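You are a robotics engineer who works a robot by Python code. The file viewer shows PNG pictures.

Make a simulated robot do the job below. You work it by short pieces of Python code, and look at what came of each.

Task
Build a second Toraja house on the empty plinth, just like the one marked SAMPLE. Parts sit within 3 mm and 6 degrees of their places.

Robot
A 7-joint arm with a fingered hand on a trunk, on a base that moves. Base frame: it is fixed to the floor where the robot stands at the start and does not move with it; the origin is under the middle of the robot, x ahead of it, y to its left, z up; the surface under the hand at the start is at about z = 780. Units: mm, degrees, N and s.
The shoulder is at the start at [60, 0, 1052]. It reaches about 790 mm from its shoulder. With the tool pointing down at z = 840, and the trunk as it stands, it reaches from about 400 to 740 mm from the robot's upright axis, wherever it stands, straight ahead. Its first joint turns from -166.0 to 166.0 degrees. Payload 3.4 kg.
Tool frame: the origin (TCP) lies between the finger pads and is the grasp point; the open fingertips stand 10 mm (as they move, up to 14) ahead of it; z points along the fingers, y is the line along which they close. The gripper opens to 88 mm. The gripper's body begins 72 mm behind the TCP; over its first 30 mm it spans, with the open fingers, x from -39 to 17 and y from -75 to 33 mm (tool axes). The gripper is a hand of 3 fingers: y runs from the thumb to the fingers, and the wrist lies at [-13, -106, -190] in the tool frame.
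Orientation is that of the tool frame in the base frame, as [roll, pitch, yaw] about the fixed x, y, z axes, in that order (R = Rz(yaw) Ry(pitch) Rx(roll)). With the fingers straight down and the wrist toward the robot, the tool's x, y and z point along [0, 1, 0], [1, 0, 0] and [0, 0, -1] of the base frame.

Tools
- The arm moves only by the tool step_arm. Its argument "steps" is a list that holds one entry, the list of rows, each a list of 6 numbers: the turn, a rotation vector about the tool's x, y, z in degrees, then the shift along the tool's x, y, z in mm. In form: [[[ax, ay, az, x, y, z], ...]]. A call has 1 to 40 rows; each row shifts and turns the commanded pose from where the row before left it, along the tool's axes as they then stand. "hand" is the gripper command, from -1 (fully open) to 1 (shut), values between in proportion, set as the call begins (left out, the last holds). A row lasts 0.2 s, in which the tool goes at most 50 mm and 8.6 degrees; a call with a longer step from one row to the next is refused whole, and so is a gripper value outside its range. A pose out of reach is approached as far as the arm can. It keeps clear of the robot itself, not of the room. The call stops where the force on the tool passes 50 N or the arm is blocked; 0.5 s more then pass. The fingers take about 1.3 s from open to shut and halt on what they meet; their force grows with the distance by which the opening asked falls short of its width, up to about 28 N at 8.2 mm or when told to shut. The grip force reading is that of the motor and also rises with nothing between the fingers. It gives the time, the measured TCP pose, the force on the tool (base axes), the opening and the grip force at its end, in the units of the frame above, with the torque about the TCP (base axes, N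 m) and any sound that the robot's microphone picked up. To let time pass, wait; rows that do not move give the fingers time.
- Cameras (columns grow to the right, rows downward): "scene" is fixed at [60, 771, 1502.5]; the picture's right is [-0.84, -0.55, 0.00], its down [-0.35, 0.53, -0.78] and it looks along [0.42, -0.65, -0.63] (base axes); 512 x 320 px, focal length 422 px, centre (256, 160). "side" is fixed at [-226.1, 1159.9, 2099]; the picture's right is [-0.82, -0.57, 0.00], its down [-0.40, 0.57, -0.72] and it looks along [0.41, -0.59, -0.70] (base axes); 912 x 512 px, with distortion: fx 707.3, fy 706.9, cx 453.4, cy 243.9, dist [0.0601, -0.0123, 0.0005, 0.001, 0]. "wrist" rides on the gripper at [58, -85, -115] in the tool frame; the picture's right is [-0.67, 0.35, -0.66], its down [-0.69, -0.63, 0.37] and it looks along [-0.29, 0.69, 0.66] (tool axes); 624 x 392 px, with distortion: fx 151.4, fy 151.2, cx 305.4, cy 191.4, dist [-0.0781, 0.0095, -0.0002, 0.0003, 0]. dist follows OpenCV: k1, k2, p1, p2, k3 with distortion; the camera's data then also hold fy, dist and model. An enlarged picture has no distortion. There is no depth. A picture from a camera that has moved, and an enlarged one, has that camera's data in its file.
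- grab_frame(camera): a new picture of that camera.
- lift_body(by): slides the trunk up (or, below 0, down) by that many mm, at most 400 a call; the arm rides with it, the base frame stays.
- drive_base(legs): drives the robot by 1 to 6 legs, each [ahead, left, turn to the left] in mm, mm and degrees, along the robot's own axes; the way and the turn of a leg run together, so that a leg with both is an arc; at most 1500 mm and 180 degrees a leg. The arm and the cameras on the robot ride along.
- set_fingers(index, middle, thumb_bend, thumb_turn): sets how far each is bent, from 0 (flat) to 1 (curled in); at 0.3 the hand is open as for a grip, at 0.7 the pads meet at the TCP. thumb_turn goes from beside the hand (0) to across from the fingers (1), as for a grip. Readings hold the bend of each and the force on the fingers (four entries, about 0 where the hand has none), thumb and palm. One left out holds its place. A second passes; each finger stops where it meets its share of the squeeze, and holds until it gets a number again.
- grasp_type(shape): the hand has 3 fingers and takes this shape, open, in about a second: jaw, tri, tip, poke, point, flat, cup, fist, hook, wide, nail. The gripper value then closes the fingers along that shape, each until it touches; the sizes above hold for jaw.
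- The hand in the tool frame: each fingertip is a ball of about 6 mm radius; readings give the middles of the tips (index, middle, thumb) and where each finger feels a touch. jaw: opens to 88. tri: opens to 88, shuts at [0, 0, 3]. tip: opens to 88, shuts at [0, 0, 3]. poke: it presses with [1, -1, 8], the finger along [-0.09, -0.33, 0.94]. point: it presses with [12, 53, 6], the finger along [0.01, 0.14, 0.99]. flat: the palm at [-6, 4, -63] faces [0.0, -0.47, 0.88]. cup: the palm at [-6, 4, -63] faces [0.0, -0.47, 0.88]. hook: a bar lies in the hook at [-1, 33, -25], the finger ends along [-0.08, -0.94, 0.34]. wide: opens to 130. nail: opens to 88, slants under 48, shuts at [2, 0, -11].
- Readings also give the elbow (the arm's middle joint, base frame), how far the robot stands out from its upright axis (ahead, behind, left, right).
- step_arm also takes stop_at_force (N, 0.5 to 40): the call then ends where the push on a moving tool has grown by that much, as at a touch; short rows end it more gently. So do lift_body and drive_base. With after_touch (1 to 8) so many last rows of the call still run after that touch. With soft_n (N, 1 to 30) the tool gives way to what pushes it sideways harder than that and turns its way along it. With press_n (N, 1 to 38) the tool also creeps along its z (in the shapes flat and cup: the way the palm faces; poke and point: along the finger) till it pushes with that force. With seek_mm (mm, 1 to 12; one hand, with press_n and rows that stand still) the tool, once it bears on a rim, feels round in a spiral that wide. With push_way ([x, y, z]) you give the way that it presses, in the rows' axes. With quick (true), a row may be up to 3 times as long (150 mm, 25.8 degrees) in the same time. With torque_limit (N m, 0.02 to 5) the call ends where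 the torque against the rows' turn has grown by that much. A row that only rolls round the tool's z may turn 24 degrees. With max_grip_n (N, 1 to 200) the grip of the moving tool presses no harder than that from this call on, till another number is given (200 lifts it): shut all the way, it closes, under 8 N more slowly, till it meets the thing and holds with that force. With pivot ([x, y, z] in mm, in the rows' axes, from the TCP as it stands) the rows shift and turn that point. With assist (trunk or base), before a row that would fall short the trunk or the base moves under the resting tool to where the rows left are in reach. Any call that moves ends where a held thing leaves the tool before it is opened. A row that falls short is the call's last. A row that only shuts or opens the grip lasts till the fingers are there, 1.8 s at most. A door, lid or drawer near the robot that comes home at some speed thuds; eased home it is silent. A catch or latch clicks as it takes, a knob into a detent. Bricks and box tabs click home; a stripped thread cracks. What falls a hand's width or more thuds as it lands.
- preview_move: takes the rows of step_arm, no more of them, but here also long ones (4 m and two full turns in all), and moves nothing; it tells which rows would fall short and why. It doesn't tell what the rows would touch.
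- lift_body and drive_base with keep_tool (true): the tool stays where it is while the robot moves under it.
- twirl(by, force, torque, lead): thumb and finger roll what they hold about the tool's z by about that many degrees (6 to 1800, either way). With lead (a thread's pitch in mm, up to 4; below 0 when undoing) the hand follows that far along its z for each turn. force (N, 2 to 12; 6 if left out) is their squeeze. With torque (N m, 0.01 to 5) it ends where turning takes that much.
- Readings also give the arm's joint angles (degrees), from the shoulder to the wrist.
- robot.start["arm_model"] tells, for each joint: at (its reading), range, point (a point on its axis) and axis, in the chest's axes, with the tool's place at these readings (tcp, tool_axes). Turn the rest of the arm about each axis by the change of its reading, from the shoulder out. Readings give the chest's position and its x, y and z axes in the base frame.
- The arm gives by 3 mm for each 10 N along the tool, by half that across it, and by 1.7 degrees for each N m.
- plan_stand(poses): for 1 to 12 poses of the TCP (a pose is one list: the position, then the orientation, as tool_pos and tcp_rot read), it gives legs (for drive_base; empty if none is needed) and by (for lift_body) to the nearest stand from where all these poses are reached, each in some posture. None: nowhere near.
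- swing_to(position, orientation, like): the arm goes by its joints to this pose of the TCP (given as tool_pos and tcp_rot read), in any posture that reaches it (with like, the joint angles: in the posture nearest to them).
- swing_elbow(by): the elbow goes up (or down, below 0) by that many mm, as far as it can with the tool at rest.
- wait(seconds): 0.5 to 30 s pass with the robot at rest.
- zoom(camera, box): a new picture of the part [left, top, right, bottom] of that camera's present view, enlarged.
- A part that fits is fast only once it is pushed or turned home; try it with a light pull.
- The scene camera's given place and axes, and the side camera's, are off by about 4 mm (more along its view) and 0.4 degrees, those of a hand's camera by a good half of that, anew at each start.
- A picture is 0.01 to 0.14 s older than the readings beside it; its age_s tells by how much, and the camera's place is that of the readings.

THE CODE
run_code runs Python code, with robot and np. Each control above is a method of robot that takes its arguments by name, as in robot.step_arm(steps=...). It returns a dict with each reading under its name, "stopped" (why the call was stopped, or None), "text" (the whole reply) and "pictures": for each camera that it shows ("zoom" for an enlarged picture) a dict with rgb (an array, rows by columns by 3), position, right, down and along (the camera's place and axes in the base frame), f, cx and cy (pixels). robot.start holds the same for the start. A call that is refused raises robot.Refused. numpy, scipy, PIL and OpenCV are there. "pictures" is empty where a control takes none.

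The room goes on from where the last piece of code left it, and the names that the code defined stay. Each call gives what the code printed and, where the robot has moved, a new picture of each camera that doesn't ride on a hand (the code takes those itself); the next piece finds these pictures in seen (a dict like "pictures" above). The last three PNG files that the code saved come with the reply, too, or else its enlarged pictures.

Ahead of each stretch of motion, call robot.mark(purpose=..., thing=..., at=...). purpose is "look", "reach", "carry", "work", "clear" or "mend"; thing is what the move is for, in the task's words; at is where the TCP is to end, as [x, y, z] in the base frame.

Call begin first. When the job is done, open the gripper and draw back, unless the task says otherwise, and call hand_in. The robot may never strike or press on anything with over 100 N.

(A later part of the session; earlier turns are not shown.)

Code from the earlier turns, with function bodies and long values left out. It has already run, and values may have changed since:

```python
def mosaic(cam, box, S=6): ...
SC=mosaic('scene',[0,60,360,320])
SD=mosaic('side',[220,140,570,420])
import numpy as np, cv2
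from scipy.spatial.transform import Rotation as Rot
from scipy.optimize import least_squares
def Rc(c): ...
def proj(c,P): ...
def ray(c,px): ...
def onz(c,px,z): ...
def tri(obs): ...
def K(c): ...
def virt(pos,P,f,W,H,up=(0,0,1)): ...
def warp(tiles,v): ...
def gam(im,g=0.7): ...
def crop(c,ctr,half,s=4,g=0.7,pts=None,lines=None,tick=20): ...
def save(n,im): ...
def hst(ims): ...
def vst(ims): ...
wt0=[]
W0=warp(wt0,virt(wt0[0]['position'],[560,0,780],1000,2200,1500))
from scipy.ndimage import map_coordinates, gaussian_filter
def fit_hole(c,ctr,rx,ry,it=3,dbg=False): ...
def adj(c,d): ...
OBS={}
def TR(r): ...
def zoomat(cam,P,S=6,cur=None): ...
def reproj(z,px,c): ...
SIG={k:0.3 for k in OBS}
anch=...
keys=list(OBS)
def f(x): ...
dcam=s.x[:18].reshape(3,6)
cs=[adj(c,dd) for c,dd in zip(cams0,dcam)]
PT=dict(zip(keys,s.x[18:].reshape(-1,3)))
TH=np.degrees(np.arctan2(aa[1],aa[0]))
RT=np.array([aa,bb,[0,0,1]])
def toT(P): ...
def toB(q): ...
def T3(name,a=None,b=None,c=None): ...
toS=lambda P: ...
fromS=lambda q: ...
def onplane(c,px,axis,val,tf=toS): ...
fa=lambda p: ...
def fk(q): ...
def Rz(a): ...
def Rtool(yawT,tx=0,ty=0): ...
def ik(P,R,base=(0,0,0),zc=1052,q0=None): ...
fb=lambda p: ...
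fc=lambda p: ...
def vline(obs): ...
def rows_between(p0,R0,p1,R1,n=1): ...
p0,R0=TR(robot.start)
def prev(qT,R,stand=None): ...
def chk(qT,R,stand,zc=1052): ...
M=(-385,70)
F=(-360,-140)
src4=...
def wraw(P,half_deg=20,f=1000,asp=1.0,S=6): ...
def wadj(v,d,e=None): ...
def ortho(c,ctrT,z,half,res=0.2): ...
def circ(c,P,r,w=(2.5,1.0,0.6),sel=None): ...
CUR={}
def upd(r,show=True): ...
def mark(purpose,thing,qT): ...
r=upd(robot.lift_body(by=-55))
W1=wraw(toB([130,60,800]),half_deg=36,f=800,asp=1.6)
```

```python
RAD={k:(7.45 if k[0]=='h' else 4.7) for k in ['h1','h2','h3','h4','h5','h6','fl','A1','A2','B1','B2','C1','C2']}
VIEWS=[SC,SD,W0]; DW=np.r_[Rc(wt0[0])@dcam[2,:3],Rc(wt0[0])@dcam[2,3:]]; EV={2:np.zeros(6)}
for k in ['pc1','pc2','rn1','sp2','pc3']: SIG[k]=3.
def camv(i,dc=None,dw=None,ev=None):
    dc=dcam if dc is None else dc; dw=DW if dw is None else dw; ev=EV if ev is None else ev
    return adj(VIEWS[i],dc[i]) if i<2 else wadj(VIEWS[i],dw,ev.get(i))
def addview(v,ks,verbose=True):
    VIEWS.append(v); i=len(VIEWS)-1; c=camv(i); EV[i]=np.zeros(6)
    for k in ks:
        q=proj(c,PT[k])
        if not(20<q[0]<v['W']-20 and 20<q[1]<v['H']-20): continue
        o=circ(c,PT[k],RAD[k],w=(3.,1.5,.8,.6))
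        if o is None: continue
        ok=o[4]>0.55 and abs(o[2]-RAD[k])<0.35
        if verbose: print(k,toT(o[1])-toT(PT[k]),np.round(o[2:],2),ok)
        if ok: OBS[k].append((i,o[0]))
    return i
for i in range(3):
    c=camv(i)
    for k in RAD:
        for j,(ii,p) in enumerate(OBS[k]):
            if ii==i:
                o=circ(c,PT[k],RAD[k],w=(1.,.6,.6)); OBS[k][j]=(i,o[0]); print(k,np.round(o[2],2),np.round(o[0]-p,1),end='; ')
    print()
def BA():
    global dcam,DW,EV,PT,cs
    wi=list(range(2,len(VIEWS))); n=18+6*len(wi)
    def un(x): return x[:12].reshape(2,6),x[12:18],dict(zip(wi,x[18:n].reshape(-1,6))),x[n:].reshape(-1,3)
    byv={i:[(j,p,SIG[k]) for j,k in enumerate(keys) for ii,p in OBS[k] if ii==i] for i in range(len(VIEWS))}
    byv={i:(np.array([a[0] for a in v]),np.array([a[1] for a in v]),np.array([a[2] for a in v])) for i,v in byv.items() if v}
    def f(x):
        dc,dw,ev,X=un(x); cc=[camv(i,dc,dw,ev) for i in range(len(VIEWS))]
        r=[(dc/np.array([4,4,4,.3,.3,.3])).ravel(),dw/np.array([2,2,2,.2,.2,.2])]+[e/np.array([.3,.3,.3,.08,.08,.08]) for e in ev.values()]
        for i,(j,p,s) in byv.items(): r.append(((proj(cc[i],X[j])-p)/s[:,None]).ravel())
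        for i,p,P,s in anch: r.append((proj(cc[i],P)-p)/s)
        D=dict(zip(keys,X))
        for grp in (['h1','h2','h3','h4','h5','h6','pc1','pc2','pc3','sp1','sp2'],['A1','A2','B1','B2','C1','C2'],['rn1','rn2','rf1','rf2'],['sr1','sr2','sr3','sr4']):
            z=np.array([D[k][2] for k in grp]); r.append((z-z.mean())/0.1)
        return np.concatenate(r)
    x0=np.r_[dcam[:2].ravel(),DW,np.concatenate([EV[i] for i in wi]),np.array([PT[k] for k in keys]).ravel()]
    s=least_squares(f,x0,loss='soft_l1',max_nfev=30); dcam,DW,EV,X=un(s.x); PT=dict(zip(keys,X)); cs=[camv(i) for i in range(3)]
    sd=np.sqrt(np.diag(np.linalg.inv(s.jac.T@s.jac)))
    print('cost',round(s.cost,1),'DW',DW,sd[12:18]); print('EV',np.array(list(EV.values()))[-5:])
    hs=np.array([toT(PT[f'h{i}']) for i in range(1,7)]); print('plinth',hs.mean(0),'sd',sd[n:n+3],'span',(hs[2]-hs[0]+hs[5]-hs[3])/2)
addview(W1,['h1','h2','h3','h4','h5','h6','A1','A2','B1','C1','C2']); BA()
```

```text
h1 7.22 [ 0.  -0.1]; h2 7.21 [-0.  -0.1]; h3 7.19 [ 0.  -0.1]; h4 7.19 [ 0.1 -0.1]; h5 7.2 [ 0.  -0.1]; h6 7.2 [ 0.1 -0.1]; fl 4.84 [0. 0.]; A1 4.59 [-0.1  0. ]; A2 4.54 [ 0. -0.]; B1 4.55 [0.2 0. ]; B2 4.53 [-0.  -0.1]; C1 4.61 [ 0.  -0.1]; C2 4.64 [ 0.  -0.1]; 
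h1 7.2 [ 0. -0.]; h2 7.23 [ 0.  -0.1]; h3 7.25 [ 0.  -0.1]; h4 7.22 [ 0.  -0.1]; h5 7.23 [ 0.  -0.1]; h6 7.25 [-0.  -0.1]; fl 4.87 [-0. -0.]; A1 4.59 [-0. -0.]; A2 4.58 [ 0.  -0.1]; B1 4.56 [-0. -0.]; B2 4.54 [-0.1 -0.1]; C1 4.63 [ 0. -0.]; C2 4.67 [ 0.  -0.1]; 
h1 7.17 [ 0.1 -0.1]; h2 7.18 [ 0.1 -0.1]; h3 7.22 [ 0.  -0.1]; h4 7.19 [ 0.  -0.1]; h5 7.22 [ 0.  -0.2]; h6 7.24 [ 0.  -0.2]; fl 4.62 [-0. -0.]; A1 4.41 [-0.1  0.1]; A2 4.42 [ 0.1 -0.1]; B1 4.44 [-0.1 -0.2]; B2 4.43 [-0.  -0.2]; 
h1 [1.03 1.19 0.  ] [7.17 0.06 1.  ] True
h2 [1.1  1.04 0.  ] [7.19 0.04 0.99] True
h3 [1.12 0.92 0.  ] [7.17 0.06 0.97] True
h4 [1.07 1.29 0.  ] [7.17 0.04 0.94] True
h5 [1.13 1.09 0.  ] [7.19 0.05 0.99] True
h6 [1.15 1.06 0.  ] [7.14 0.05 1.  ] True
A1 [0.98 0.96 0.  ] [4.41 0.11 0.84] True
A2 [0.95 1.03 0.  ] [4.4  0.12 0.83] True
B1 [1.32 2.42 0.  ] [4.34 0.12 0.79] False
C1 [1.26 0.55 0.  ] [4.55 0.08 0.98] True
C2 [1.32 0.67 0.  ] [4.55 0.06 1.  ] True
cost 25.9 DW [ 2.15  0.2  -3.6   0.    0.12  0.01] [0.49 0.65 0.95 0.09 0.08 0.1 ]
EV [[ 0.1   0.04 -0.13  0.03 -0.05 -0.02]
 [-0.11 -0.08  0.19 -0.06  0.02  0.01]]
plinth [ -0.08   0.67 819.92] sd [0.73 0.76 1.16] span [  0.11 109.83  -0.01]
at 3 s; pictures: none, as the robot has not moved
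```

```python
src5=r'''
from scipy.spatial.transform import Slerp
def plan(wps,vmax=42,acc=14,rad=30,vend=None,v0=None,start=None,wmax=7.5):
    """wps: list of (T position, R or None). Smooth rows from the present pose."""
    p0,R0=TR(CUR) if start is None else start
    P=[p0]+[toB(w[0]) for w in wps]; Rs=[R0]+[w[1] for w in wps]
    L=np.r_[0,np.cumsum([max(np.linalg.norm(b-a),1e-3) for a,b in zip(P[:-1],P[1:])])]
    if Rs[-1] is None: Rs[-1]=[R for R in Rs if R is not None][-1]
    kn=[i for i,R in enumerate(Rs) if R is not None]; sl=Slerp(L[kn],Rot.from_matrix([Rs[i] for i in kn]))
    s=np.linspace(0,L[-1],1200); X=np.stack([np.interp(s,L,np.array(P)[:,k]) for k in range(3)],1)
    for i in range(1,len(P)-1):
        r=min(rad if np.isscalar(rad) else rad[i-1],0.5*(L[i]-L[i-1]) if i>1 else L[i]-L[i-1],0.5*(L[i+1]-L[i]) if i<len(P)-2 else L[i+1]-L[i])
        m=np.abs(s-L[i])<r; u=((s[m]-L[i]+r)/(2*r))[:,None]
        A=P[i]+(P[i-1]-P[i])*r/(L[i]-L[i-1]); B=P[i]+(P[i+1]-P[i])*r/(L[i+1]-L[i]); X[m]=(1-u)**2*A+2*u*(1-u)*P[i]+u*u*B
    RR=sl(np.clip(s,0,L[-1])); dl=np.linalg.norm(np.diff(X,axis=0),axis=1); da=np.degrees((RR[:-1].inv()*RR[1:]).magnitude())
    dd=np.maximum(dl,da*vmax/wmax)+1e-9; D=np.r_[0,np.cumsum(dd)]; mid=(D[1:]+D[:-1])/2
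    v0=acc*0.5 if v0 is None else v0; vend=acc*0.3 if vend is None else vend
    v=np.minimum(vmax,np.minimum(np.sqrt(v0**2+2*acc*mid),np.sqrt(vend**2+2*acc*(D[-1]-mid)))); T=np.r_[0,np.cumsum(dd/v)]
    n=max(1,int(np.ceil(T[-1]))); ss=np.interp(np.linspace(0,T[-1],n+1),T,s)
    XX=np.stack([np.interp(ss,s,X[:,k]) for k in range(3)],1); RM=sl(np.clip(ss,0,L[-1])).as_matrix()
    return [[float(x) for x in np.r_[Rot.from_matrix(RM[i].T@RM[i+1]).as_rotvec(degrees=True),RM[i].T@(XX[i+1]-XX[i])]] for i in range(n)]
Z6=[0.]*6
def hd(gap): return float(np.clip(1-gap/44.,-1,1))
def run(rows,gap=None,check=True,**kw):
    if check:
        t=robot.preview_move(steps=[rows])
        if 'every row is in reach' not in t['text']: print(t['text']); raise RuntimeError('out of reach')
    if gap is not None: kw['hand']=hd(gap)
    return upd(robot.step_arm(steps=[rows],**kw))
def here(): p,R=TR(CUR); return toT(p),R
# ---- models: a list of ('box',centre,half) and ('cyl',centre,r,halfheight) in the part's axes
def pose(x): return toB(x[:3]),Rz(TH)@Rot.from_euler('zxy',[x[5],x[3],x[4]],degrees=True).as_matrix()
def pieces(model,cam,step=5.):
    out=[]
    def seg(a,b):
        l=np.linalg.norm(b-a); m=min(1.0,l*0.15); n=max(1,int(round((l-2*m)/step))); e=np.linspace(m/l,1-m/l,n+1)
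        for u,v in zip(e[:-1],e[1:]): out.append(a+(b-a)*np.linspace(u,v,7)[:,None])
    for m in model:
        if m[0] in('box','hole'):
            c=np.array(m[1],float); h=np.array(m[2],float)
            for ax in range(3):
                i,j=[k for k in range(3) if k!=ax]
                for si in(-1,1):
                    for sj in(-1,1):
                        if m[0]=='hole':
                            if not(j==2 and sj==1): continue
                        elif not((cam[i]-c[i])*si>h[i] or (cam[j]-c[j])*sj>h[j]): continue
                        a=c.copy(); a[i]+=si*h[i]; a[j]+=sj*h[j]; b=a.copy(); a[ax]-=h[ax]; b[ax]+=h[ax]; seg(a,b)
        elif m[0]=='cyl':
            c=np.array(m[1],float); r=m[2]; d=cam[:2]-c[:2]; D=np.linalg.norm(d)
            if D<=r: continue
            a0=np.arctan2(d[1],d[0]); da=np.arccos(r/D)
            for s in(-1,1):
                u=np.array([np.cos(a0+s*da),np.sin(a0+s*da),0])*r; seg(c+u-[0,0,m[3]],c+u+[0,0,m[3]])
        elif m[0]=='ring':
            c=np.array(m[1],float); r=m[2]; n=max(8,int(2*np.pi*r/3))
            for k in range(n):
                t=(k+np.linspace(0,1,7))*2*np.pi/n; out.append(c+r*np.stack([np.cos(t),np.sin(t),0*t],1))
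        elif m[0]=='seg': seg(np.array(m[1],float),np.array(m[2],float))
    return np.array(out)
def blocked(X,cam,model,t,R,pad=0.,pull=0.6):
    X=(X-t)@R; C=(cam-t)@R; d=C-X; Ln=np.linalg.norm(d,axis=1); d=d/Ln[:,None]; X=X+d*pull; hit=np.zeros(len(X),bool)
    for m in model:
        if m[0]=='box':
            c=np.array(m[1],float); h=np.array(m[2],float)+pad; inv=1/np.where(np.abs(d)<1e-9,1e-9,d); a=(c-h-X)*inv; b=(c+h-X)*inv
            lo=np.minimum(a,b).max(1); hi=np.maximum(a,b).min(1); hit|=(hi>np.maximum(lo,0))&(lo<Ln)
        elif m[0]=='cyl':
            c=np.array(m[1],float); o=X-c; A=(d[:,:2]**2).sum(1); B=(o[:,:2]*d[:,:2]).sum(1); Cc=(o[:,:2]**2).sum(1)-(m[2]+pad)**2; ds=B*B-A*Cc; sq=np.sqrt(np.maximum(ds,0))
            a=(-m[3]-pad-o[:,2])/d[:,2]; b=(m[3]+pad-o[:,2])/d[:,2]; lo=np.maximum((-B-sq)/A,np.minimum(a,b)); hi=np.minimum((-B+sq)/A,np.maximum(a,b)); hit|=(ds>0)&(hi>np.maximum(lo,0))
        elif m[0]=='ball':
            o=np.array(m[1])-X; s=np.clip((o*d).sum(1),0,Ln); hit|=np.linalg.norm(o-d*s[:,None],axis=1)<m[2]+pad
    return hit
def handmodel(rd):
    tp=np.array(rd['fingertips']); B=[]
    def chain(pts,rs):
        for a,b,r0,r1 in zip(pts[:-1],pts[1:],rs[:-1],rs[1:]):
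            for u in np.linspace(0,1,8): B.append(('ball',np.array(a)*(1-u)+np.array(b)*u,r0*(1-u)+r1*u))
    chain([tp[0],(9,max(28,0.45*tp[0][1]+20),-32),(10,18,-75)],[7.5,10,12]); chain([tp[1],(-12,max(34,0.5*tp[1][1]+28),-32),(-13,22,-75)],[7.5,10,12])
    chain([tp[2],(0,0.6*tp[2][1]-17,-22),(0,0.3*tp[2][1]-30,-50),(0,-42,-80)],[8.5,11,14,22]); B.append(('box',(-11,-30,-105),(28,55,25)))
    return (B,)+TR(rd)
def efit(model,x0,views,sig=(3,3,3,3,3,3),occ=(),rng=(2.5,1.5,0.8,0.5),step=5.,skip=None,minG=2.0):
    x0=np.array(x0,float); x=x0.copy(); sig=np.array(sig,float)
    ims=[gaussian_filter(np.sqrt(v['rgb'].astype(np.float32)*255),(0.7,0.7,0)) for v in views]
    for w in rng:
        t,R=pose(x); M=[]
        for v,im in zip(views,ims):
            pc=pieces(model,(v['position']-t)@R,step); X=pc@R.T+t; F=X.reshape(-1,3)
            bad=blocked(F,v['position'],model,t,R,pad=-0.15)
            for o in occ: bad|=blocked(F,v['position'],o[0],o[1],o[2],pad=o[3] if len(o)>3 else 0.6,pull=1.5)
            q=proj(v,X); hh,ww=im.shape[:2]; bad=bad.reshape(-1,7).any(1)|(q.min((1,2))<8)|(q[...,0].max(1)>ww-8)|(q[...,1].max(1)>hh-8)
            if skip is not None: bad|=skip(pc[:,3])
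            pc,X,q=pc[~bad],X[~bad],q[~bad]
            if len(pc)==0: M.append(None); continue
            tg=np.gradient(q,axis=1); tg/=np.linalg.norm(tg,axis=2,keepdims=True)+1e-9; nr=np.stack([-tg[...,1],tg[...,0]],-1)
            k=v['f']/np.linalg.norm(X[:,3]-v['position'],axis=1); wp=np.maximum(w*k,2.0); s=np.linspace(-1,1,61); S=q[:,:,None]+nr[:,:,None]*(wp[:,None]*s)[:,None,:,None]
            pr=np.stack([map_coordinates(im[...,c],[S[...,1],S[...,0]],order=1,mode='nearest').mean(1) for c in range(3)],-1)
            g=np.linalg.norm(np.gradient(pr,axis=1),axis=2)/(wp[:,None]/30); g=gaussian_filter(g,(0,1.5)); gw=g*np.exp(-0.5*(s/1.2)**2); j=gw.argmax(1); ar=np.arange(len(j))
            gm=g[ar,j]; ok=(j>1)&(j<59)&(gm>minG); wt=np.maximum(g-0.8*gm[:,None],0)*(np.abs(np.arange(61)-j[:,None])<=np.maximum(3,45/wp)[:,None]); off=(wt*s).sum(1)/np.maximum(wt.sum(1),1e-9)*wp
            M.append((v,pc[ok,3],(q[:,3]+nr[:,3]*off[:,None])[ok],nr[ok,3],k[ok]))
        def res(x):
            t,R=pose(x); return [(((proj(m[0],m[1]@R.T+t)-m[2])*m[3]).sum(1)/m[4]) for m in M if m]
        sc=max(0.15,w*0.25)
        def f(x):
            r=np.concatenate(res(x))/sc; return np.r_[np.sign(r)*np.sqrt(np.log1p(r*r))*sc/0.15,(x-x0)/sig]
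        o=least_squares(f,x); x=o.x
    rs=res(x); sd=np.sqrt(np.diag(np.linalg.pinv(o.jac.T@o.jac)))
    return dict(x=x,sd=sd,M=[m for m in M if m],rs=rs,model=model,txt=' '.join(f'[n={len(r)} in={np.mean(np.abs(r)<0.3):.2f} med={np.median(np.abs(r)):.2f}]' for r in rs if len(r)))
def show(fits,v,ctr,half_mm,size=520,extra=None,g=0.7):
    q=proj(v,ctr); k=v['f']/np.linalg.norm(ctr-v['position']); h=np.array(half_mm)*k*np.ones(2); s=size/(2*h.max())
    im=crop(v,q,h,s,g=g,tick=0,lines=extra); o=np.round(q-h)
    for ft in fits:
        t,R=pose(ft['x']); pc=pieces(ft['model'],(v['position']-t)@R,2.5); X=pc[:,3]@R.T+t; X=X[~blocked(X,v['position'],ft['model'],t,R,pad=-0.15)]
        for p in (proj(v,X)-o)*s: cv2.circle(im,(int(p[0]*16),int(p[1]*16)),10,(0,255,255),-1,cv2.LINE_AA,4)
        for m,r in zip(ft.get('M',[]),ft.get('rs',[])):
            if m[0]['rgb'] is v['rgb']:
                for p,e in zip((m[2]-o)*s,r): cv2.circle(im,(int(p[0]*16),int(p[1]*16)),24,(0,255,0) if abs(e)<0.3 else (255,0,0),-1,cv2.LINE_AA,4)
    return im
'''
open('h5.py','w').write(src5); exec(src5)
def mpost(r=6.8): return [('cyl',(0,0,27.5),r,27.5),('cyl',(0,0,58.5),4.0,3.5),('ring',(0,0,55),r)]
POST={1:[52.9,-274.6],2:[164.5,-159.9],3:[156.3,-59.9],4:[156.3,139.5],5:[156.5,191.3],6:[100.5,283.5]}
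V=[camv(0),camv(1),camv(2),camv(3)]
for r_ in (6.5,6.7,6.9):
    ft=efit(mpost(r_),POST[4]+[795,0,0,0],V,sig=(3,3,2,2,2,.01),skip=lambda p:p[:,2]<14); print(r_,ft['x'],ft['sd'],ft['txt'])
PF={}
for k in POST:
    PF[k]=efit(mpost(6.7),POST[k]+[795,0,0,0],V,sig=(3,3,2,2,2,.01),skip=lambda p:p[:,2]<14); print(k,PF[k]['x'],PF[k]['txt'])
save('a.png',hst([show([PF[4]],v,toB(POST[4]+[830]),(22,36),size=560) for v in V]))
```

```text
6.5 [156.78 139.64 794.97  -1.3    0.4    0.  ] [0.09 0.11 0.09 0.15 0.13 0.01] [n=26 in=0.62 med=0.17] [n=27 in=0.70 med=0.14] [n=26 in=0.58 med=0.26] [n=27 in=0.59 med=0.28]
6.7 [156.89 140.03 794.93  -0.5    0.07   0.  ] [0.09 0.1  0.1  0.14 0.12 0.01] [n=28 in=0.86 med=0.08] [n=28 in=0.82 med=0.11] [n=27 in=0.70 med=0.16] [n=28 in=0.68 med=0.14]
6.9 [157.38 140.24 794.57  -0.15  -0.47  -0.  ] [0.1  0.11 0.1  0.14 0.13 0.01] [n=28 in=0.71 med=0.13] [n=29 in=0.69 med=0.16] [n=25 in=0.48 med=0.33] [n=28 in=0.68 med=0.17]
1 [  53.15 -276.41  794.58   -1.15   -0.47    0.  ] [n=25 in=0.72 med=0.10] [n=26 in=0.73 med=0.15] [n=26 in=0.62 med=0.26] [n=28 in=0.68 med=0.19]
2 [ 165.5  -159.45  794.68   -0.11   -1.03   -0.  ] [n=29 in=0.62 med=0.21] [n=29 in=0.59 med=0.26] [n=28 in=0.64 med=0.10] [n=1 in=0.00 med=0.50]
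3 [156.67 -59.42 794.81  -0.03   0.13  -0.  ] [n=29 in=0.83 med=0.05] [n=29 in=0.76 med=0.13] [n=28 in=0.71 med=0.07] [n=27 in=0.63 med=0.21]
4 [156.89 140.03 794.93  -0.5    0.07   0.  ] [n=28 in=0.86 med=0.08] [n=28 in=0.82 med=0.11] [n=27 in=0.70 med=0.16] [n=28 in=0.68 med=0.14]
5 [156.97 192.09 795.49  -0.28   0.    -0.  ] [n=28 in=0.93 med=0.07] [n=28 in=0.86 med=0.11] [n=28 in=0.71 med=0.16] [n=29 in=0.72 med=0.13]
6 [101.43 284.45 794.08   0.15  -0.42  -0.  ] [n=27 in=0.78 med=0.20] [n=28 in=0.71 med=0.17] [n=28 in=0.64 med=0.20]
at 3 s; pictures: a.png
```

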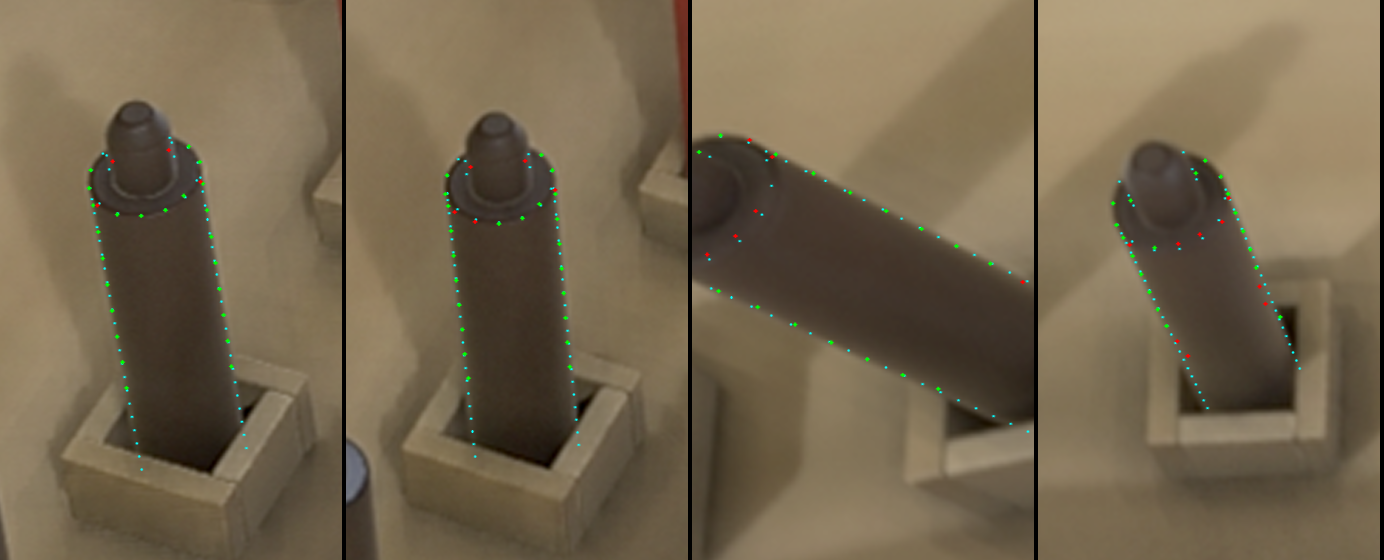

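```python
for k in POST:
    PF[k]=efit(mpost(6.75),POST[k]+[794.8,0,0,0],V,sig=(3,3,.3,.1,.1,.01),skip=lambda p:p[:,2]<14); print(k,PF[k]['x'][:3]); POST[k]=list(PF[k]['x'][:2])
def tcp_for(qT,R,off): return np.array(qT,float)-RT@(R@np.array(off,float))
R=Rtool(45); g=tcp_for(POST[4]+[842],R,(-1.5,0.5,0))
mark('reach','post',g)
rows=plan([(g+[0,0,75],R),(g+[0,0,36],R)],rad=40); print(len(rows))
r=run(rows,gap=32); print(g,r['fingertips'],r['bend'])
w=wraw(toB(POST[4]+[845]),half_deg=32,f=900,asp=1.3)
zs=adj(zoomat('scene',toB(POST[4]+[870])),dcam[0]); zd=adj(zoomat('side',toB(POST[4]+[870])),dcam[1])
p,Rr=TR(r); tp=p+np.array(r['fingertips'])@Rr.T
wv=wadj(w,DW)
save('a.png',crop(wv,(w['cx'],w['cy']),(w['cx'],w['cy']),0.8,pts=list(tp)+[toB(POST[k]+[861]) for k in POST],tick=100))
save('b.png',hst([crop(zs,(256,160),(130,160),2.5,pts=tp),crop(zd,(456,216),(130,160),2.5,pts=tp)]))
```

```text
1 [  52.82 -275.5   794.41]
2 [ 164.54 -159.42  794.58]
3 [156.74 -59.43 794.71]
4 [156.94 140.32 794.73]
5 [157.   192.27 795.3 ]
6 [101.2  284.46 794.45]
10
t=5.2 T=[157.08 140.79 879.  ] yaw=45.2 rot=[-180.0, -0.1, 147.8] F=[0.1, 0.1, 0.1] gap=33.3 ff=[0.1, 0.0, 0.0, 0.0, 0.0, 0.0] q=[4.9, 27.4, 4.3, 96.4, 42.5, 37.3, -77.0] stop=None
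[155.52 141.03 842.  ] [[5.5, 22.3, 3.4], [-8.8, 22.2, 3.1], [0.0, -22.9, 2.2]] [0.56, 0.56, 0.54, 1.0]
at 5 s; pictures: scene, side, a.png, b.png
```

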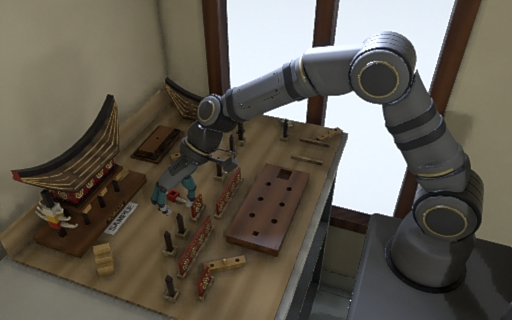

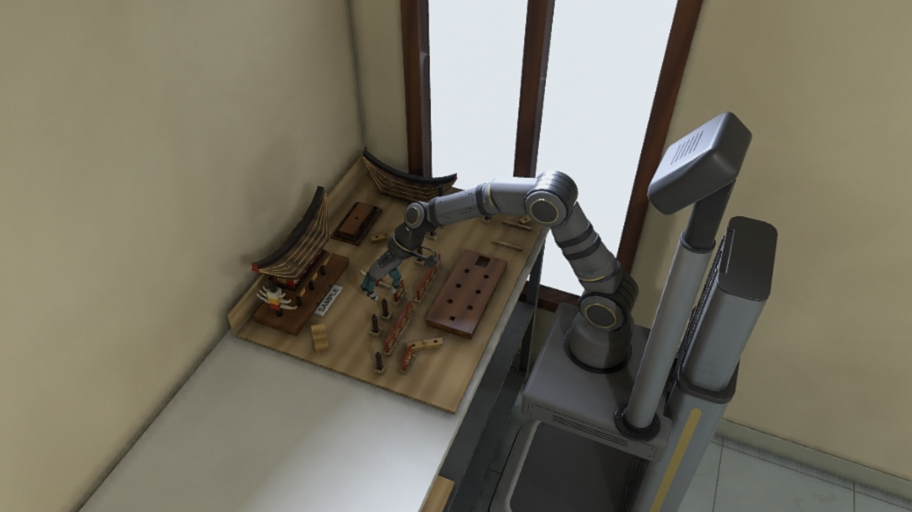

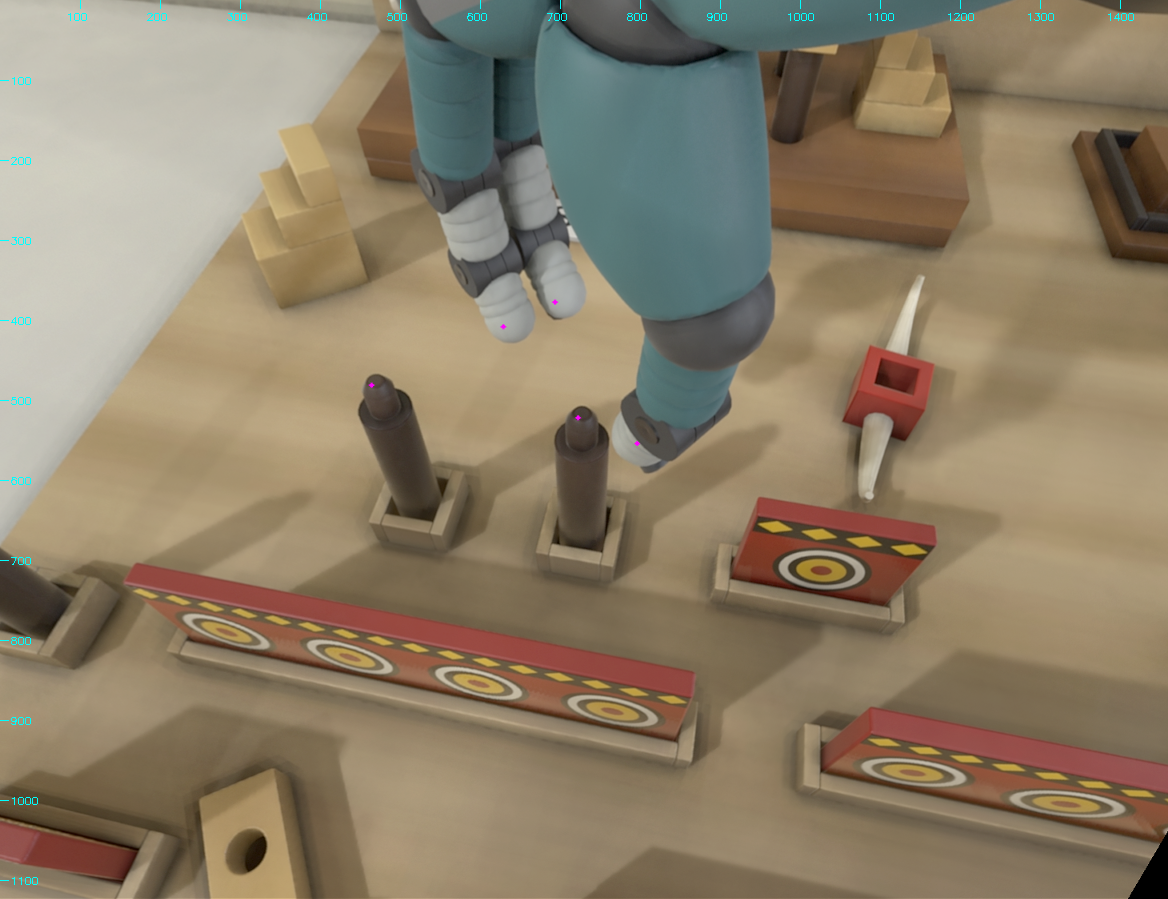

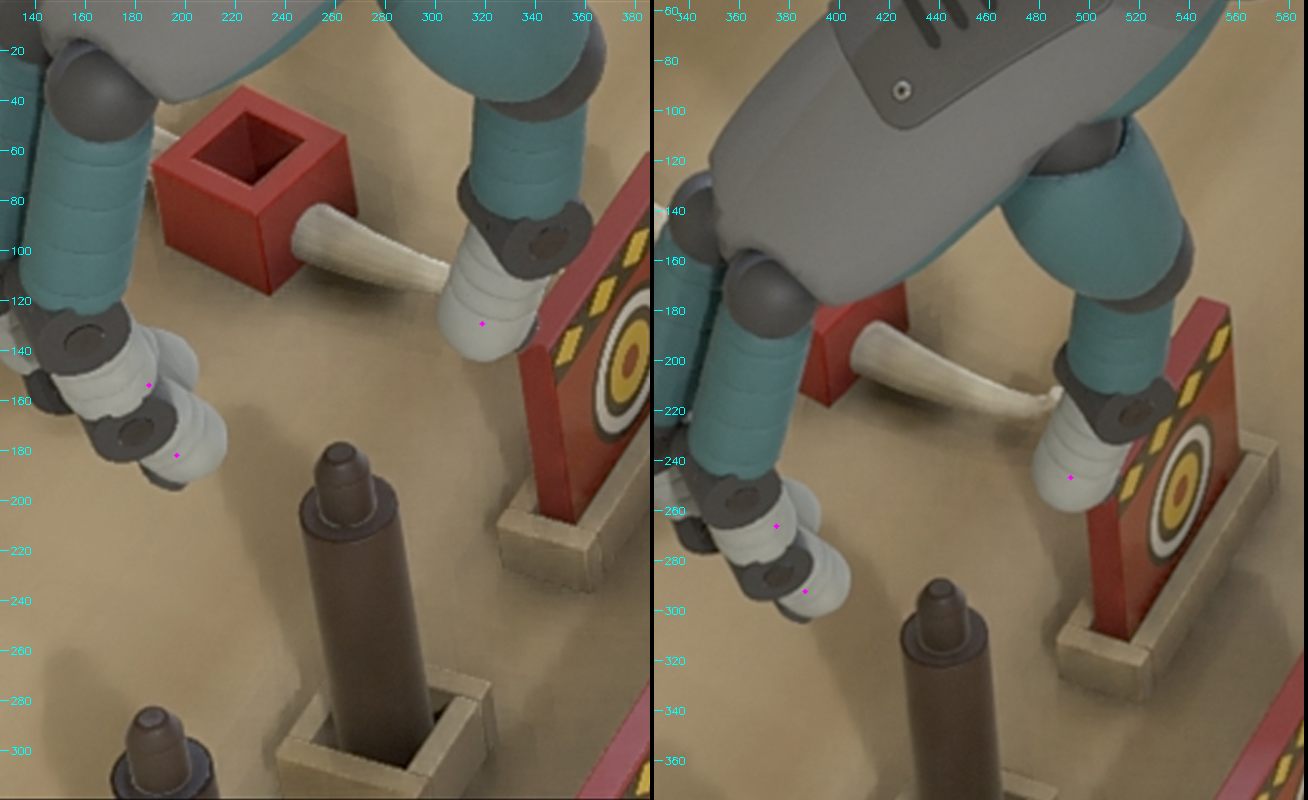

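```python
ZB=794.7
def mbeam(L=42,Wd=8.75,Hh=11.4): return [('box',(0,0,Hh/2),(L,Wd,Hh/2)),('ring',(26,0,Hh),4.55),('ring',(-26,0,Hh),4.55),('cyl',(0,0,Hh+3),4.0,3)]
def mwall(L,t=2.7,Hh=45): return [('box',(0,0,Hh/2),(t,L,Hh/2))]
def mhorn(a=11,Hh=17.7,i=6.2): return [('box',(0,0,Hh/2),(a,a,Hh/2)),('hole',(0,0,Hh/2),(i,i,Hh/2))]
def mstair(L=35.8,Wd=14.7,Hh=50,st=13.4):  # x: down the steps, origin in the middle of the base
    s=L/3; B=[]
    for k in range(3):
        z1=Hh-st*k; z0=z1-st if k<2 else 0; B.append(('box',(-L/2+s*(k+1)/2,0,(z0+z1)/2),(s*(k+1)/2,Wd,(z1-z0)/2)))
    return B
def mpole(a=5.7,b=5.7,Hh=139.8): return [('box',(0,0,Hh/2),(a,b,Hh/2)),('box',(0,0,43),(9.6,9.6,2.5))]
def mfloor(): return [('box',(0,0,3.6),(41.7,75.4,3.6)),('box',(0,0,11),(33,71.1,3.7)),('box',(0,0,15),(22,61,8.5)),('ring',(0,0,23.5),4.8)]
def mplinth(sa=6.1,sb=6.5,ra=15.2,rb=18.2,sc=101.8,rc=-102.1): return [('box',(0,0,-12.5),(57.7,127.5,12.5)),('hole',(0,sc,-5),(sa,sb,5)),('hole',(0,rc,-5),(ra,rb,5))]+[('ring',(a,b,0),7.22) for a in(-25.96,25.96) for b in(-54.9,0,54.9)]
def dims(fn,d0,ft):
    """refit sizes with the matched edge points of a fit"""
    x0=ft['x']; t,R=pose(x0); base=[pieces(fn(*d0),(m[0]['position']-t)@R)[:,3] for m in ft['M']]
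    idx=[np.linalg.norm(m[1][:,None]-b[None],axis=2).argmin(1) for m,b in zip(ft['M'],base)]; J=[]
    for k in range(len(d0)):
        d=np.array(d0,float); d[k]+=1e-4; J.append([(pieces(fn(*d),(m[0]['position']-t)@R)[:,3]-b)[i]/1e-4 for m,b,i in zip(ft['M'],base,idx)])
    def f(y):
        t,R=pose(y[:6]); r=np.concatenate([((proj(m[0],(m[1]+sum(J[k][n]*y[6+k] for k in range(len(d0))))@R.T+t)-m[2])*m[3]).sum(1)/m[4] for n,m in enumerate(ft['M'])])/0.2
        return np.r_[np.sign(r)*np.sqrt(np.log1p(r*r)),(y[:6]-x0)/np.array([3,3,.1,.05,.05,3]),y[6:]/2]
    o=least_squares(f,np.r_[x0,np.zeros(len(d0))]); return np.array(d0)+o.x[6:],o.x[:6]
S0=(3,3,.2,.05,.05,4)
def both(name,fn,d0,x0,**kw):
    for it in range(2):
        ft=efit(fn(*d0),x0,V,sig=S0,**kw); d0,x0=dims(fn,d0,ft)
    ft=efit(fn(*d0),x0,V,sig=S0,rng=(.8,.5),**kw); print(name,d0,ft['x'],ft['txt']); SCN[name]=ft; return ft
SCN={}
both('plinth',mplinth,[6.1,6.5,15.2,18.2,101.8,-102.1],[0,.6,819.9,0,0,0],skip=lambda p:(p[:,2]<-1)|(np.abs(p[:,0])>50)|(np.abs(p[:,1])>125))
for n,x in [('beamA',[277,-108.7,ZB,0,0,41]),('beamB',[-61,-332.8,ZB,0,0,57]),('beamC',[36,185,ZB,0,0,34.7])]: both(n,mbeam,[42,8.75,11.4],x,skip=lambda p:p[:,2]<2)
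for n,L,x in [('L1',66.9,[104.8,0]),('L2',66.9,[104.8,172]),('S1',21.6,[152.6,72]),('S2',21.6,[49,248])]: both(n,mwall,[L,2.7,45],x+[ZB,0,0,0],skip=lambda p:p[:,2]<16)
for n,x in [('red',[229.7,46.5,ZB,0,0,-12.5]),('yellow',[240.8,-205,ZB,0,0,76]),('white',[69.8,-341.5,ZB,0,0,-19])]: both(n,mhorn,[11,17.7,6.2],x,skip=lambda p:p[:,2]<2)
both('stairs',mstair,[35.8,14.7,50,13.4],[257.2,271.5,ZB,0,0,128],skip=lambda p:p[:,2]<2)
both('pole',mpole,[5.7,5.7,139.8],[160.4,-211,ZB,0,0,0],skip=lambda p:p[:,2]<24)
both('floor',lambda:mfloor(),[],[375.2,-127.2,ZB,0,0,1.4],skip=lambda p:p[:,2]<2)
```

```text
plinth [   6.24    6.21   15.33   18.34  101.86 -101.84] [ -0.06   0.7  819.96  -0.     0.    -0.06] [n=124 in=0.98 med=0.06] [n=124 in=0.98 med=0.05] [n=124 in=1.00 med=0.07] [n=124 in=0.90 med=0.11]
beamA [41.92  9.13 11.45] [ 277.02 -108.78  794.35   -0.01   -0.03   40.97] [n=61 in=0.97 med=0.05] [n=62 in=0.97 med=0.05] [n=64 in=0.81 med=0.09] [n=63 in=0.83 med=0.15]
beamB [41.91  9.15 11.42] [ -61.64 -332.64  794.29    0.08   -0.06   56.93] [n=59 in=0.92 med=0.08] [n=63 in=0.86 med=0.08] [n=64 in=0.70 med=0.14] [n=27 in=0.44 med=0.41]
beamC [41.82  8.98 11.15] [ 35.79 185.2  794.47  -0.02  -0.1   34.71] [n=63 in=0.92 med=0.06] [n=63 in=0.92 med=0.05] [n=2 in=0.50 med=0.44] [n=62 in=0.94 med=0.06]
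L1 [67.01  2.81 44.84] [104.87   0.45 794.62   0.09  -0.06   0.02] [n=70 in=0.94 med=0.10] [n=70 in=0.87 med=0.12] [n=68 in=0.96 med=0.06] [n=66 in=0.61 med=0.12]
L2 [66.96  2.75 45.01] [104.9  172.35 794.62   0.02  -0.05   0.02] [n=71 in=0.85 med=0.09] [n=71 in=0.72 med=0.20] [n=53 in=0.91 med=0.09] [n=68 in=0.75 med=0.10]
S1 [21.4   2.86 44.89] [152.84  72.51 794.47   0.04  -0.02   0.07] [n=36 in=0.92 med=0.06] [n=36 in=0.83 med=0.07] [n=35 in=0.89 med=0.08] [n=30 in=0.77 med=0.18]
S2 [21.56  2.88 44.81] [ 48.95 248.17 794.92  -0.    -0.03  -0.19] [n=36 in=0.72 med=0.08] [n=36 in=0.75 med=0.15] [n=35 in=0.80 med=0.08]
red [10.83 17.52  6.27] [230.18  46.92 794.41   0.08  -0.03 -12.02] [n=33 in=0.91 med=0.11] [n=33 in=0.85 med=0.12] [n=33 in=0.82 med=0.08] [n=33 in=0.76 med=0.12]
yellow [11.09 17.55  6.21] [ 240.89 -205.09  794.19   -0.03   -0.     76.89] [n=33 in=0.91 med=0.10] [n=33 in=0.97 med=0.11] [n=33 in=0.88 med=0.11] [n=1 in=0.00 med=1.00]
white [11.11 17.34  6.23] [  69.42 -341.66  794.42   -0.03    0.07  -19.14] [n=32 in=0.78 med=0.15] [n=33 in=0.91 med=0.08] [n=33 in=0.91 med=0.11] [n=33 in=0.67 med=0.20]
stairs [35.92 14.97 50.32 13.48] [257.16 272.46 797.29  -0.08  -0.16 127.7 ] [n=85 in=0.84 med=0.14] [n=73 in=0.95 med=0.11] [n=62 in=0.53 med=0.20] [n=80 in=0.72 med=0.12]
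pole [  5.36   5.65 139.64] [ 160.44 -211.17  793.87   -0.06    0.01   -0.73] [n=87 in=0.72 med=0.13] [n=86 in=0.79 med=0.11] [n=84 in=0.77 med=0.08] [n=85 in=0.73 med=0.21]
floor [] [ 375.47 -126.69  794.3    -0.06   -0.6     1.17] [n=272 in=0.67 med=0.13] [n=279 in=0.71 med=0.15] [n=275 in=0.61 med=0.25] [n=234 in=0.40 med=0.42]
at 5 s; pictures: none, as the robot has not moved
```

```python
for k in POST: SCN[f'post{k}']=PF[k]
def placed(ft):
    t,R=pose(ft['x']); return t,R
def locate(v,names,hand=True,rng=(3,1.5,.8,.5),extra_occ=(),sig=(2,2,2,.3,.3,.3)):
    """correct a camera's pose by the edges of known parts"""
    occ=[(SCN[n]['model'],)+pose(SCN[n]['x']) for n in SCN if n!='plinth']+list(extra_occ)
    if hand: occ.append(handmodel(v.get('rd',CUR)))
    tot=np.zeros(6); c=v; sig=np.array(sig)
    for w in rng:
        Ms=[]
        for n in names:
            ft=SCN[n]; t,R=pose(ft['x']); zmin={'pos':14,'L1':16,'L2':16,'S1':16,'S2':16,'pol':24}.get(n[:3],2)
            sk=(lambda p:(p[:,2]<-1)|(np.abs(p[:,0])>50)|(np.abs(p[:,1])>125)) if n=='plinth' else (lambda p:p[:,2]<zmin)
            q=proj(c,t); 
            try: f_=efit(ft['model'],ft['x'],[c],sig=[1e-4]*6,occ=[o for o in occ if o[0] is not ft['model']],rng=(w,),skip=sk)
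            except ValueError: continue
            for m in f_['M']: Ms.append((m[1]@R.T+t,m[2],m[3],m[4]))
        X,Q,N,Kk=[np.concatenate([m[i] for m in Ms]) for i in range(4)]; sc=max(0.15,w*0.25)
        def f(d):
            r=((proj(adj(v,d),X)-Q)*N).sum(1)/Kk/sc; return np.r_[np.sign(r)*np.sqrt(np.log1p(r*r))*sc/0.2,d/sig]
        o=least_squares(f,tot); tot=o.x; c=adj(v,tot)
    r=((proj(c,X)-Q)*N).sum(1)/Kk; sd=np.sqrt(np.diag(np.linalg.inv(o.jac.T@o.jac)))
    print('locate n',len(r),'in %.2f'%np.mean(np.abs(r)<.3),'d',tot,'sd',sd); c['d']=tot; c['pts']=(X,Q,N,Kk); return c
wl=locate(wv,['post4','post5','L1','L2','S1','red','beamC'])
ft=efit(mpost(6.75),PF[4]['x'],[wv],sig=(3,3,.01,.01,.01,.01),skip=lambda p:p[:,2]<14,occ=[handmodel(CUR)]); print(ft['x']-PF[4]['x'])
save('a.png',hst([show([SCN['stairs']],v,toB([257,272,820]),(36,36),size=450) for v in (V[0],V[3],wl)]))
```

```text
locate n 239 in 0.88 d [-1.21  0.18 -0.75 -0.02 -0.01  0.11] sd [0.1  0.22 0.09 0.06 0.04 0.02]
[ 1.97 -0.41  0.   -0.    0.   -0.  ]
at 5 s; pictures: a.png
```

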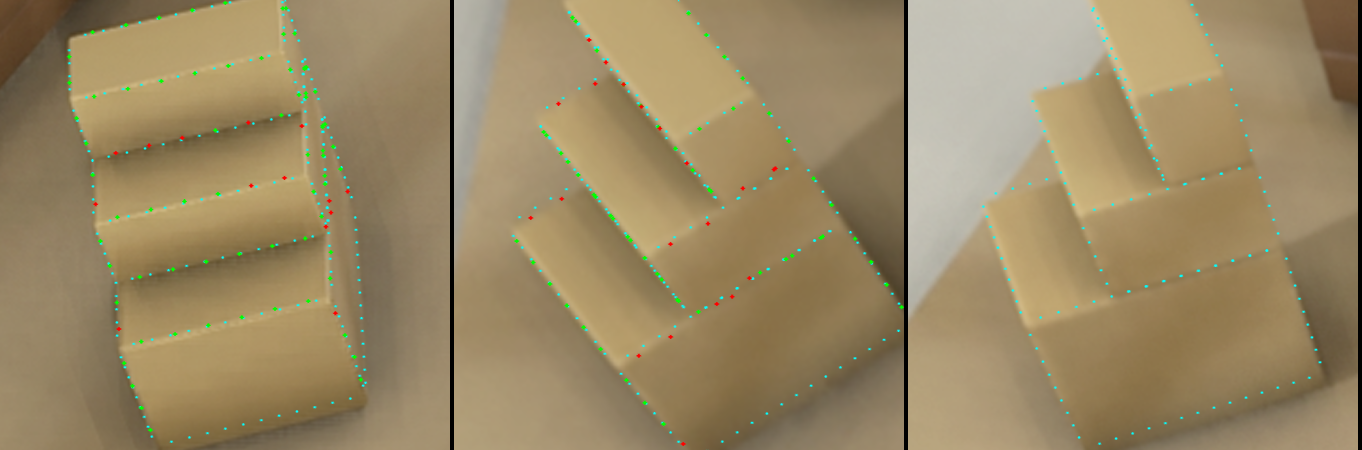

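```python
def mstair(L=35.9,Wd=14.95,Hh=53.1,st=13.45):
    s=L/3; B=[]
    for k in range(3):
        z1=Hh-st*k; z0=z1-st if k<2 else 0; B.append(('box',(-L/2+s*(k+1)/2,0,(z0+z1)/2),(s*(k+1)/2,Wd,(z1-z0)/2)))
    return B
SCN['stairs']=efit(mstair(),[257.2,272.4,794.5,0,0,127.7],V+[wl],sig=S0,skip=lambda p:p[:,2]<2); print(SCN['stairs']['x'],SCN['stairs']['txt'])
def tcp_of(c):
    """TCP pose that goes with a located wrist view"""
    p,R=TR(c['rd']); d=c['d']; dR=Rot.from_rotvec(np.radians(d[3:])).as_matrix(); c0=c['position']-d[:3]
    return c['position']+dR@(p-c0),dR@R
LOG=[wl]
E=tcp_of(wl); print(toT(E[0]))
r=run(plan([(g,R)],start=E,vmax=20,acc=8))
r=run([Z6],gap=0,max_grip_n=10); print(r['text'])
def look(P,half=24,asp=1.25,f=1000): return wadj(wraw(toB(P),half_deg=half,f=f,asp=asp),DW)
def fixed(P): return adj(zoomat('scene',toB(P)),dcam[0]),adj(zoomat('side',toB(P)),dcam[1])
w=look(POST[4]+[825],half=28); wl=locate(w,['post5','L1','L2','S1','red','beamC']); LOG.append(wl); zs,zd=fixed(POST[4]+[835])
E=tcp_of(wl); print('tcp',toT(E[0]))
ft=efit(mpost(6.75),PF[4]['x'],[wl,zs,zd],sig=(3,3,1,4,4,.01),skip=lambda p:p[:,2]<14,occ=[handmodel(CUR)]); print(ft['x'],ft['x']-PF[4]['x'],ft['sd'],ft['txt'])
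save('a.png',hst([show([ft],v,toB(POST[4]+[832]),(32,42),size=600) for v in (wl,zs)]))
```

```text
[257.09 272.48 794.5   -0.05  -0.06 127.6 ] [n=87 in=0.80 med=0.12] [n=89 in=0.94 med=0.11] [n=66 in=0.55 med=0.27] [n=82 in=0.76 med=0.12] [n=70 in=0.79 med=0.15]
[155.91 141.39 878.25]
t=6.3 T=[155.34 140.36 842.3 ] yaw=44.8 rot=[-179.9, -0.1, 147.4] F=[0.0, 0.1, -0.3] gap=33.3 ff=[0.0, 0.0, 0.0, 0.0, 0.1, 0.1] q=[6.6, 31.2, 6.7, 98.2, 45.8, 32.3, -82.1] stop=None
t=8.5 T=[155.26 139.97 842.4 ] yaw=44.8 rot=[-179.9, -0.1, 147.4] F=[0.0, 0.3, 0.1] gap=8.8 ff=[3.4, 2.9, 0.0, 0.0, 5.6, 0.0] q=[6.7, 31.2, 6.7, 98.3, 45.8, 32.3, -82.2] stop=None
t: 8.5
tool_pos: [530.0, 345.0, 842.4]
tcp_rot: [-179.9, -0.1, 147.4]
force: [0.0, 0.3, 0.1]
mean force: [-0.16, -0.17, 0.11]
ft_torque: [0.01, -0.02, -0.02]
finger_gap: 8.8
finger_force: 6.8
shape: jaw
bend: [0.69, 0.68, 0.64, 1.0]
finger forces: [3.4, 2.9, 0.0, 0.0, 5.6, 0.0]
fingertips: [[5.2, 8.2, 3.3], [-9.6, 8.0, 2.7], [-0.3, -11.5, 1.9]]
touch: [[2.3, 4.6, 3.6], [-7.4, 5.3, 3.6], [-0.9, -6.6, 2.5]]
joint angles: [6.7, 31.2, 6.7, 98.3, 45.8, 32.3, -82.2]
elbow: [229.4, 186.6, 1204.7]
joints allow a turn about the tool's z of: [170.0, -90.0]
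trunk travel left (down, up): [-470.0, 120.0]
robot x, y, heading: [9.2, 153.7, 12.2]
stands out: [593.0, 280.0, 255.0, 272.0]
chest position: [7.4, 154.5, 996.7]
chest axes: [[0.9766, 0.2152, 0.0001], [-0.2152, 0.9766, -0.0005], [-0.0002, 0.0005, 1.0]]
locate n 137 in 0.93 d [-0.64 -0.7   0.29  0.01 -0.06  0.07] sd [0.19 0.34 0.14 0.11 0.08 0.05]
tcp [154.57 139.56 842.79]
[156.18 139.84 795.31   0.7    1.06   0.  ] [-0.75 -0.48  0.58  0.78  1.07  0.  ] [0.16 0.18 0.12 0.22 0.21 0.01] [n=10 in=1.00 med=0.04] [n=14 in=0.86 med=0.06] [n=14 in=0.71 med=0.11]
at 9 s; pictures: scene, side, a.png
```

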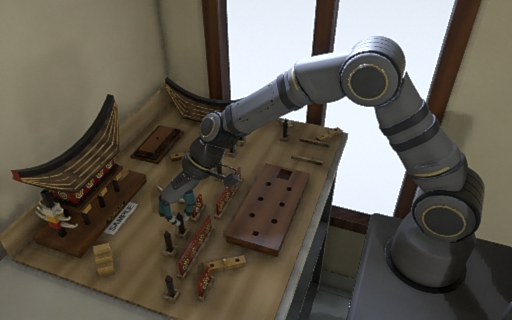

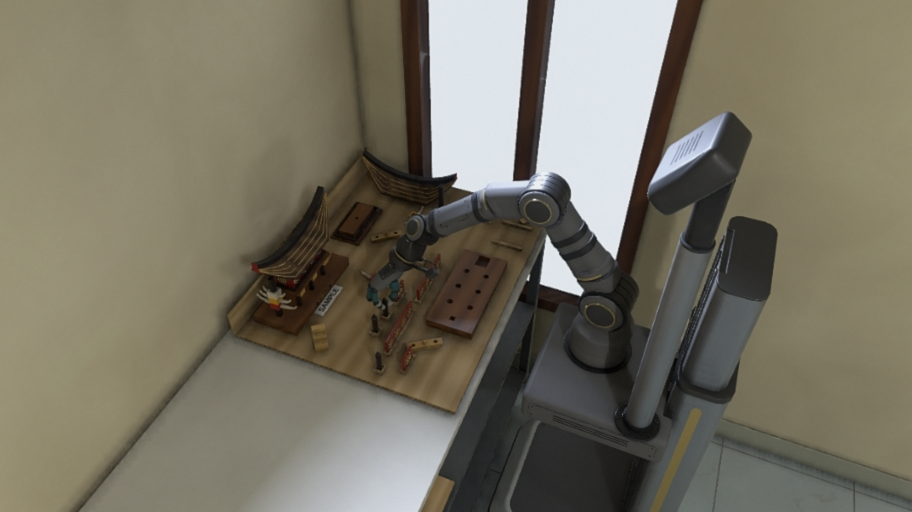

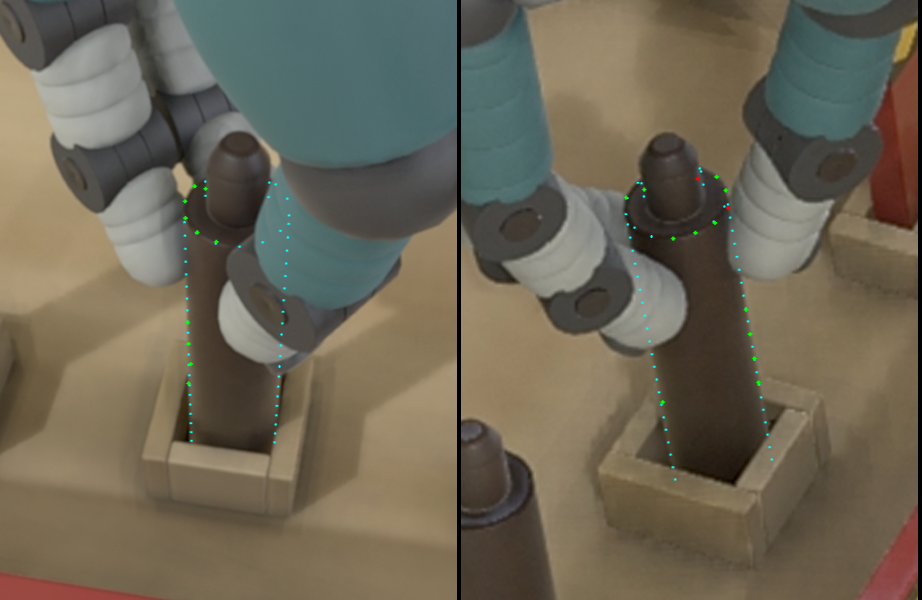

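```python
def inhand(ft,E):
    t,Rp=pose(ft['x']); return E[1].T@(t-E[0]),E[1].T@Rp
def unpose(t,Rp):
    e=Rot.from_matrix(Rz(-TH)@Rp).as_euler('zxy',degrees=True); return np.r_[toT(t),e[1],e[2],e[0]]
def predict(H_,E): return unpose(E[0]+E[1]@H_[0],E[1]@H_[1])
def tcp_goal(H_,x):
    t,Rp=pose(np.array(x,float)); Rt=Rp@H_[1].T; return toT(t-Rt@H_[0]),Rt
HP=inhand(ft,E); print(HP[0])
px=SCN['plinth']['x']; ZP=px[2]
def onpl(a,b,z=0):
    t,Rp=pose(px); return toT(t+Rp@np.array([a,b,z]))
HOLE={1:onpl(25.96,-54.9),2:onpl(25.96,0),3:onpl(25.96,54.9),4:onpl(-25.96,-54.9),5:onpl(-25.96,0),6:onpl(-25.96,54.9)}
del SCN['post4']
gq,gR=tcp_goal(HP,list(HOLE[3]+[0,0,5])+[0,0,0]); p,Rn=toT(E[0]),E[1]
mark('carry','post',gq-[0,0,17])
rows=plan([(p+[0,0,20],Rn),(p+[0,0,66],None),(gq+[0,0,38],gR),(gq,gR)],start=E,rad=[5,25,30]); print(len(rows))
r=run(rows)
def measure_post(h,HP,names=['plinth'],pic=True):
    w=look(HOLE[h]+[0,0,15],half=30); wl=locate(w,names); LOG.append(wl); zs,zd=fixed(HOLE[h]+[0,0,30]); E=tcp_of(wl)
    x0=predict(HP,E); ft=efit(mpost(6.75)+[('ring',(0,0,0),6.75)],x0,[wl,zs,zd],sig=(3,3,.5,4,4,.01),occ=[handmodel(CUR)]+[(SCN[n]['model'],)+pose(SCN[n]['x']) for n in SCN if n[0]=='p' and n!='plinth'],step=4)
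    print('tcp',toT(E[0]),'pred',x0-np.r_[HOLE[h],0,0,0],'\nfit-hole',ft['x']-np.r_[HOLE[h],0,0,0],ft['sd'],ft['txt'])
    if pic: save('a.png',hst([show([ft,dict(x=px,model=SCN['plinth']['model'])],v,toB(HOLE[h]+[0,0,28]),(26,40),size=560) for v in (wl,zs)]))
    return ft,E
ft,E=measure_post(3,HP)
```

```text
[-0.99  1.39 47.48]
8
t=11.5 T=[ 26.06  57.46 872.5 ] yaw=44.6 rot=[179.9, 1.3, 147.2] F=[-0.3, 0.1, -0.1] gap=8.8 ff=[5.0, 4.3, 0.0, 0.1, 7.6, 0.0] q=[18.3, 5.3, 1.1, 128.8, 55.1, 39.6, -104.3] stop=None
locate n 95 in 0.99 d [-1.05 -0.   -0.04 -0.1  -0.03  0.04] sd [0.31 0.33 0.2  0.09 0.11 0.04]
tcp [ 25.03  57.54 872.44] pred [ 1.59  1.44  5.03 -0.26 -0.02 -0.24] 
fit-hole [ 3.04  1.32  3.56  1.14 -0.1  -0.24] [0.07 0.06 0.15 0.15 0.15 0.01] [n=19 in=0.79 med=0.11] [n=20 in=0.65 med=0.11] [n=20 in=0.70 med=0.15]
at 12 s; pictures: scene, side, a.png
```

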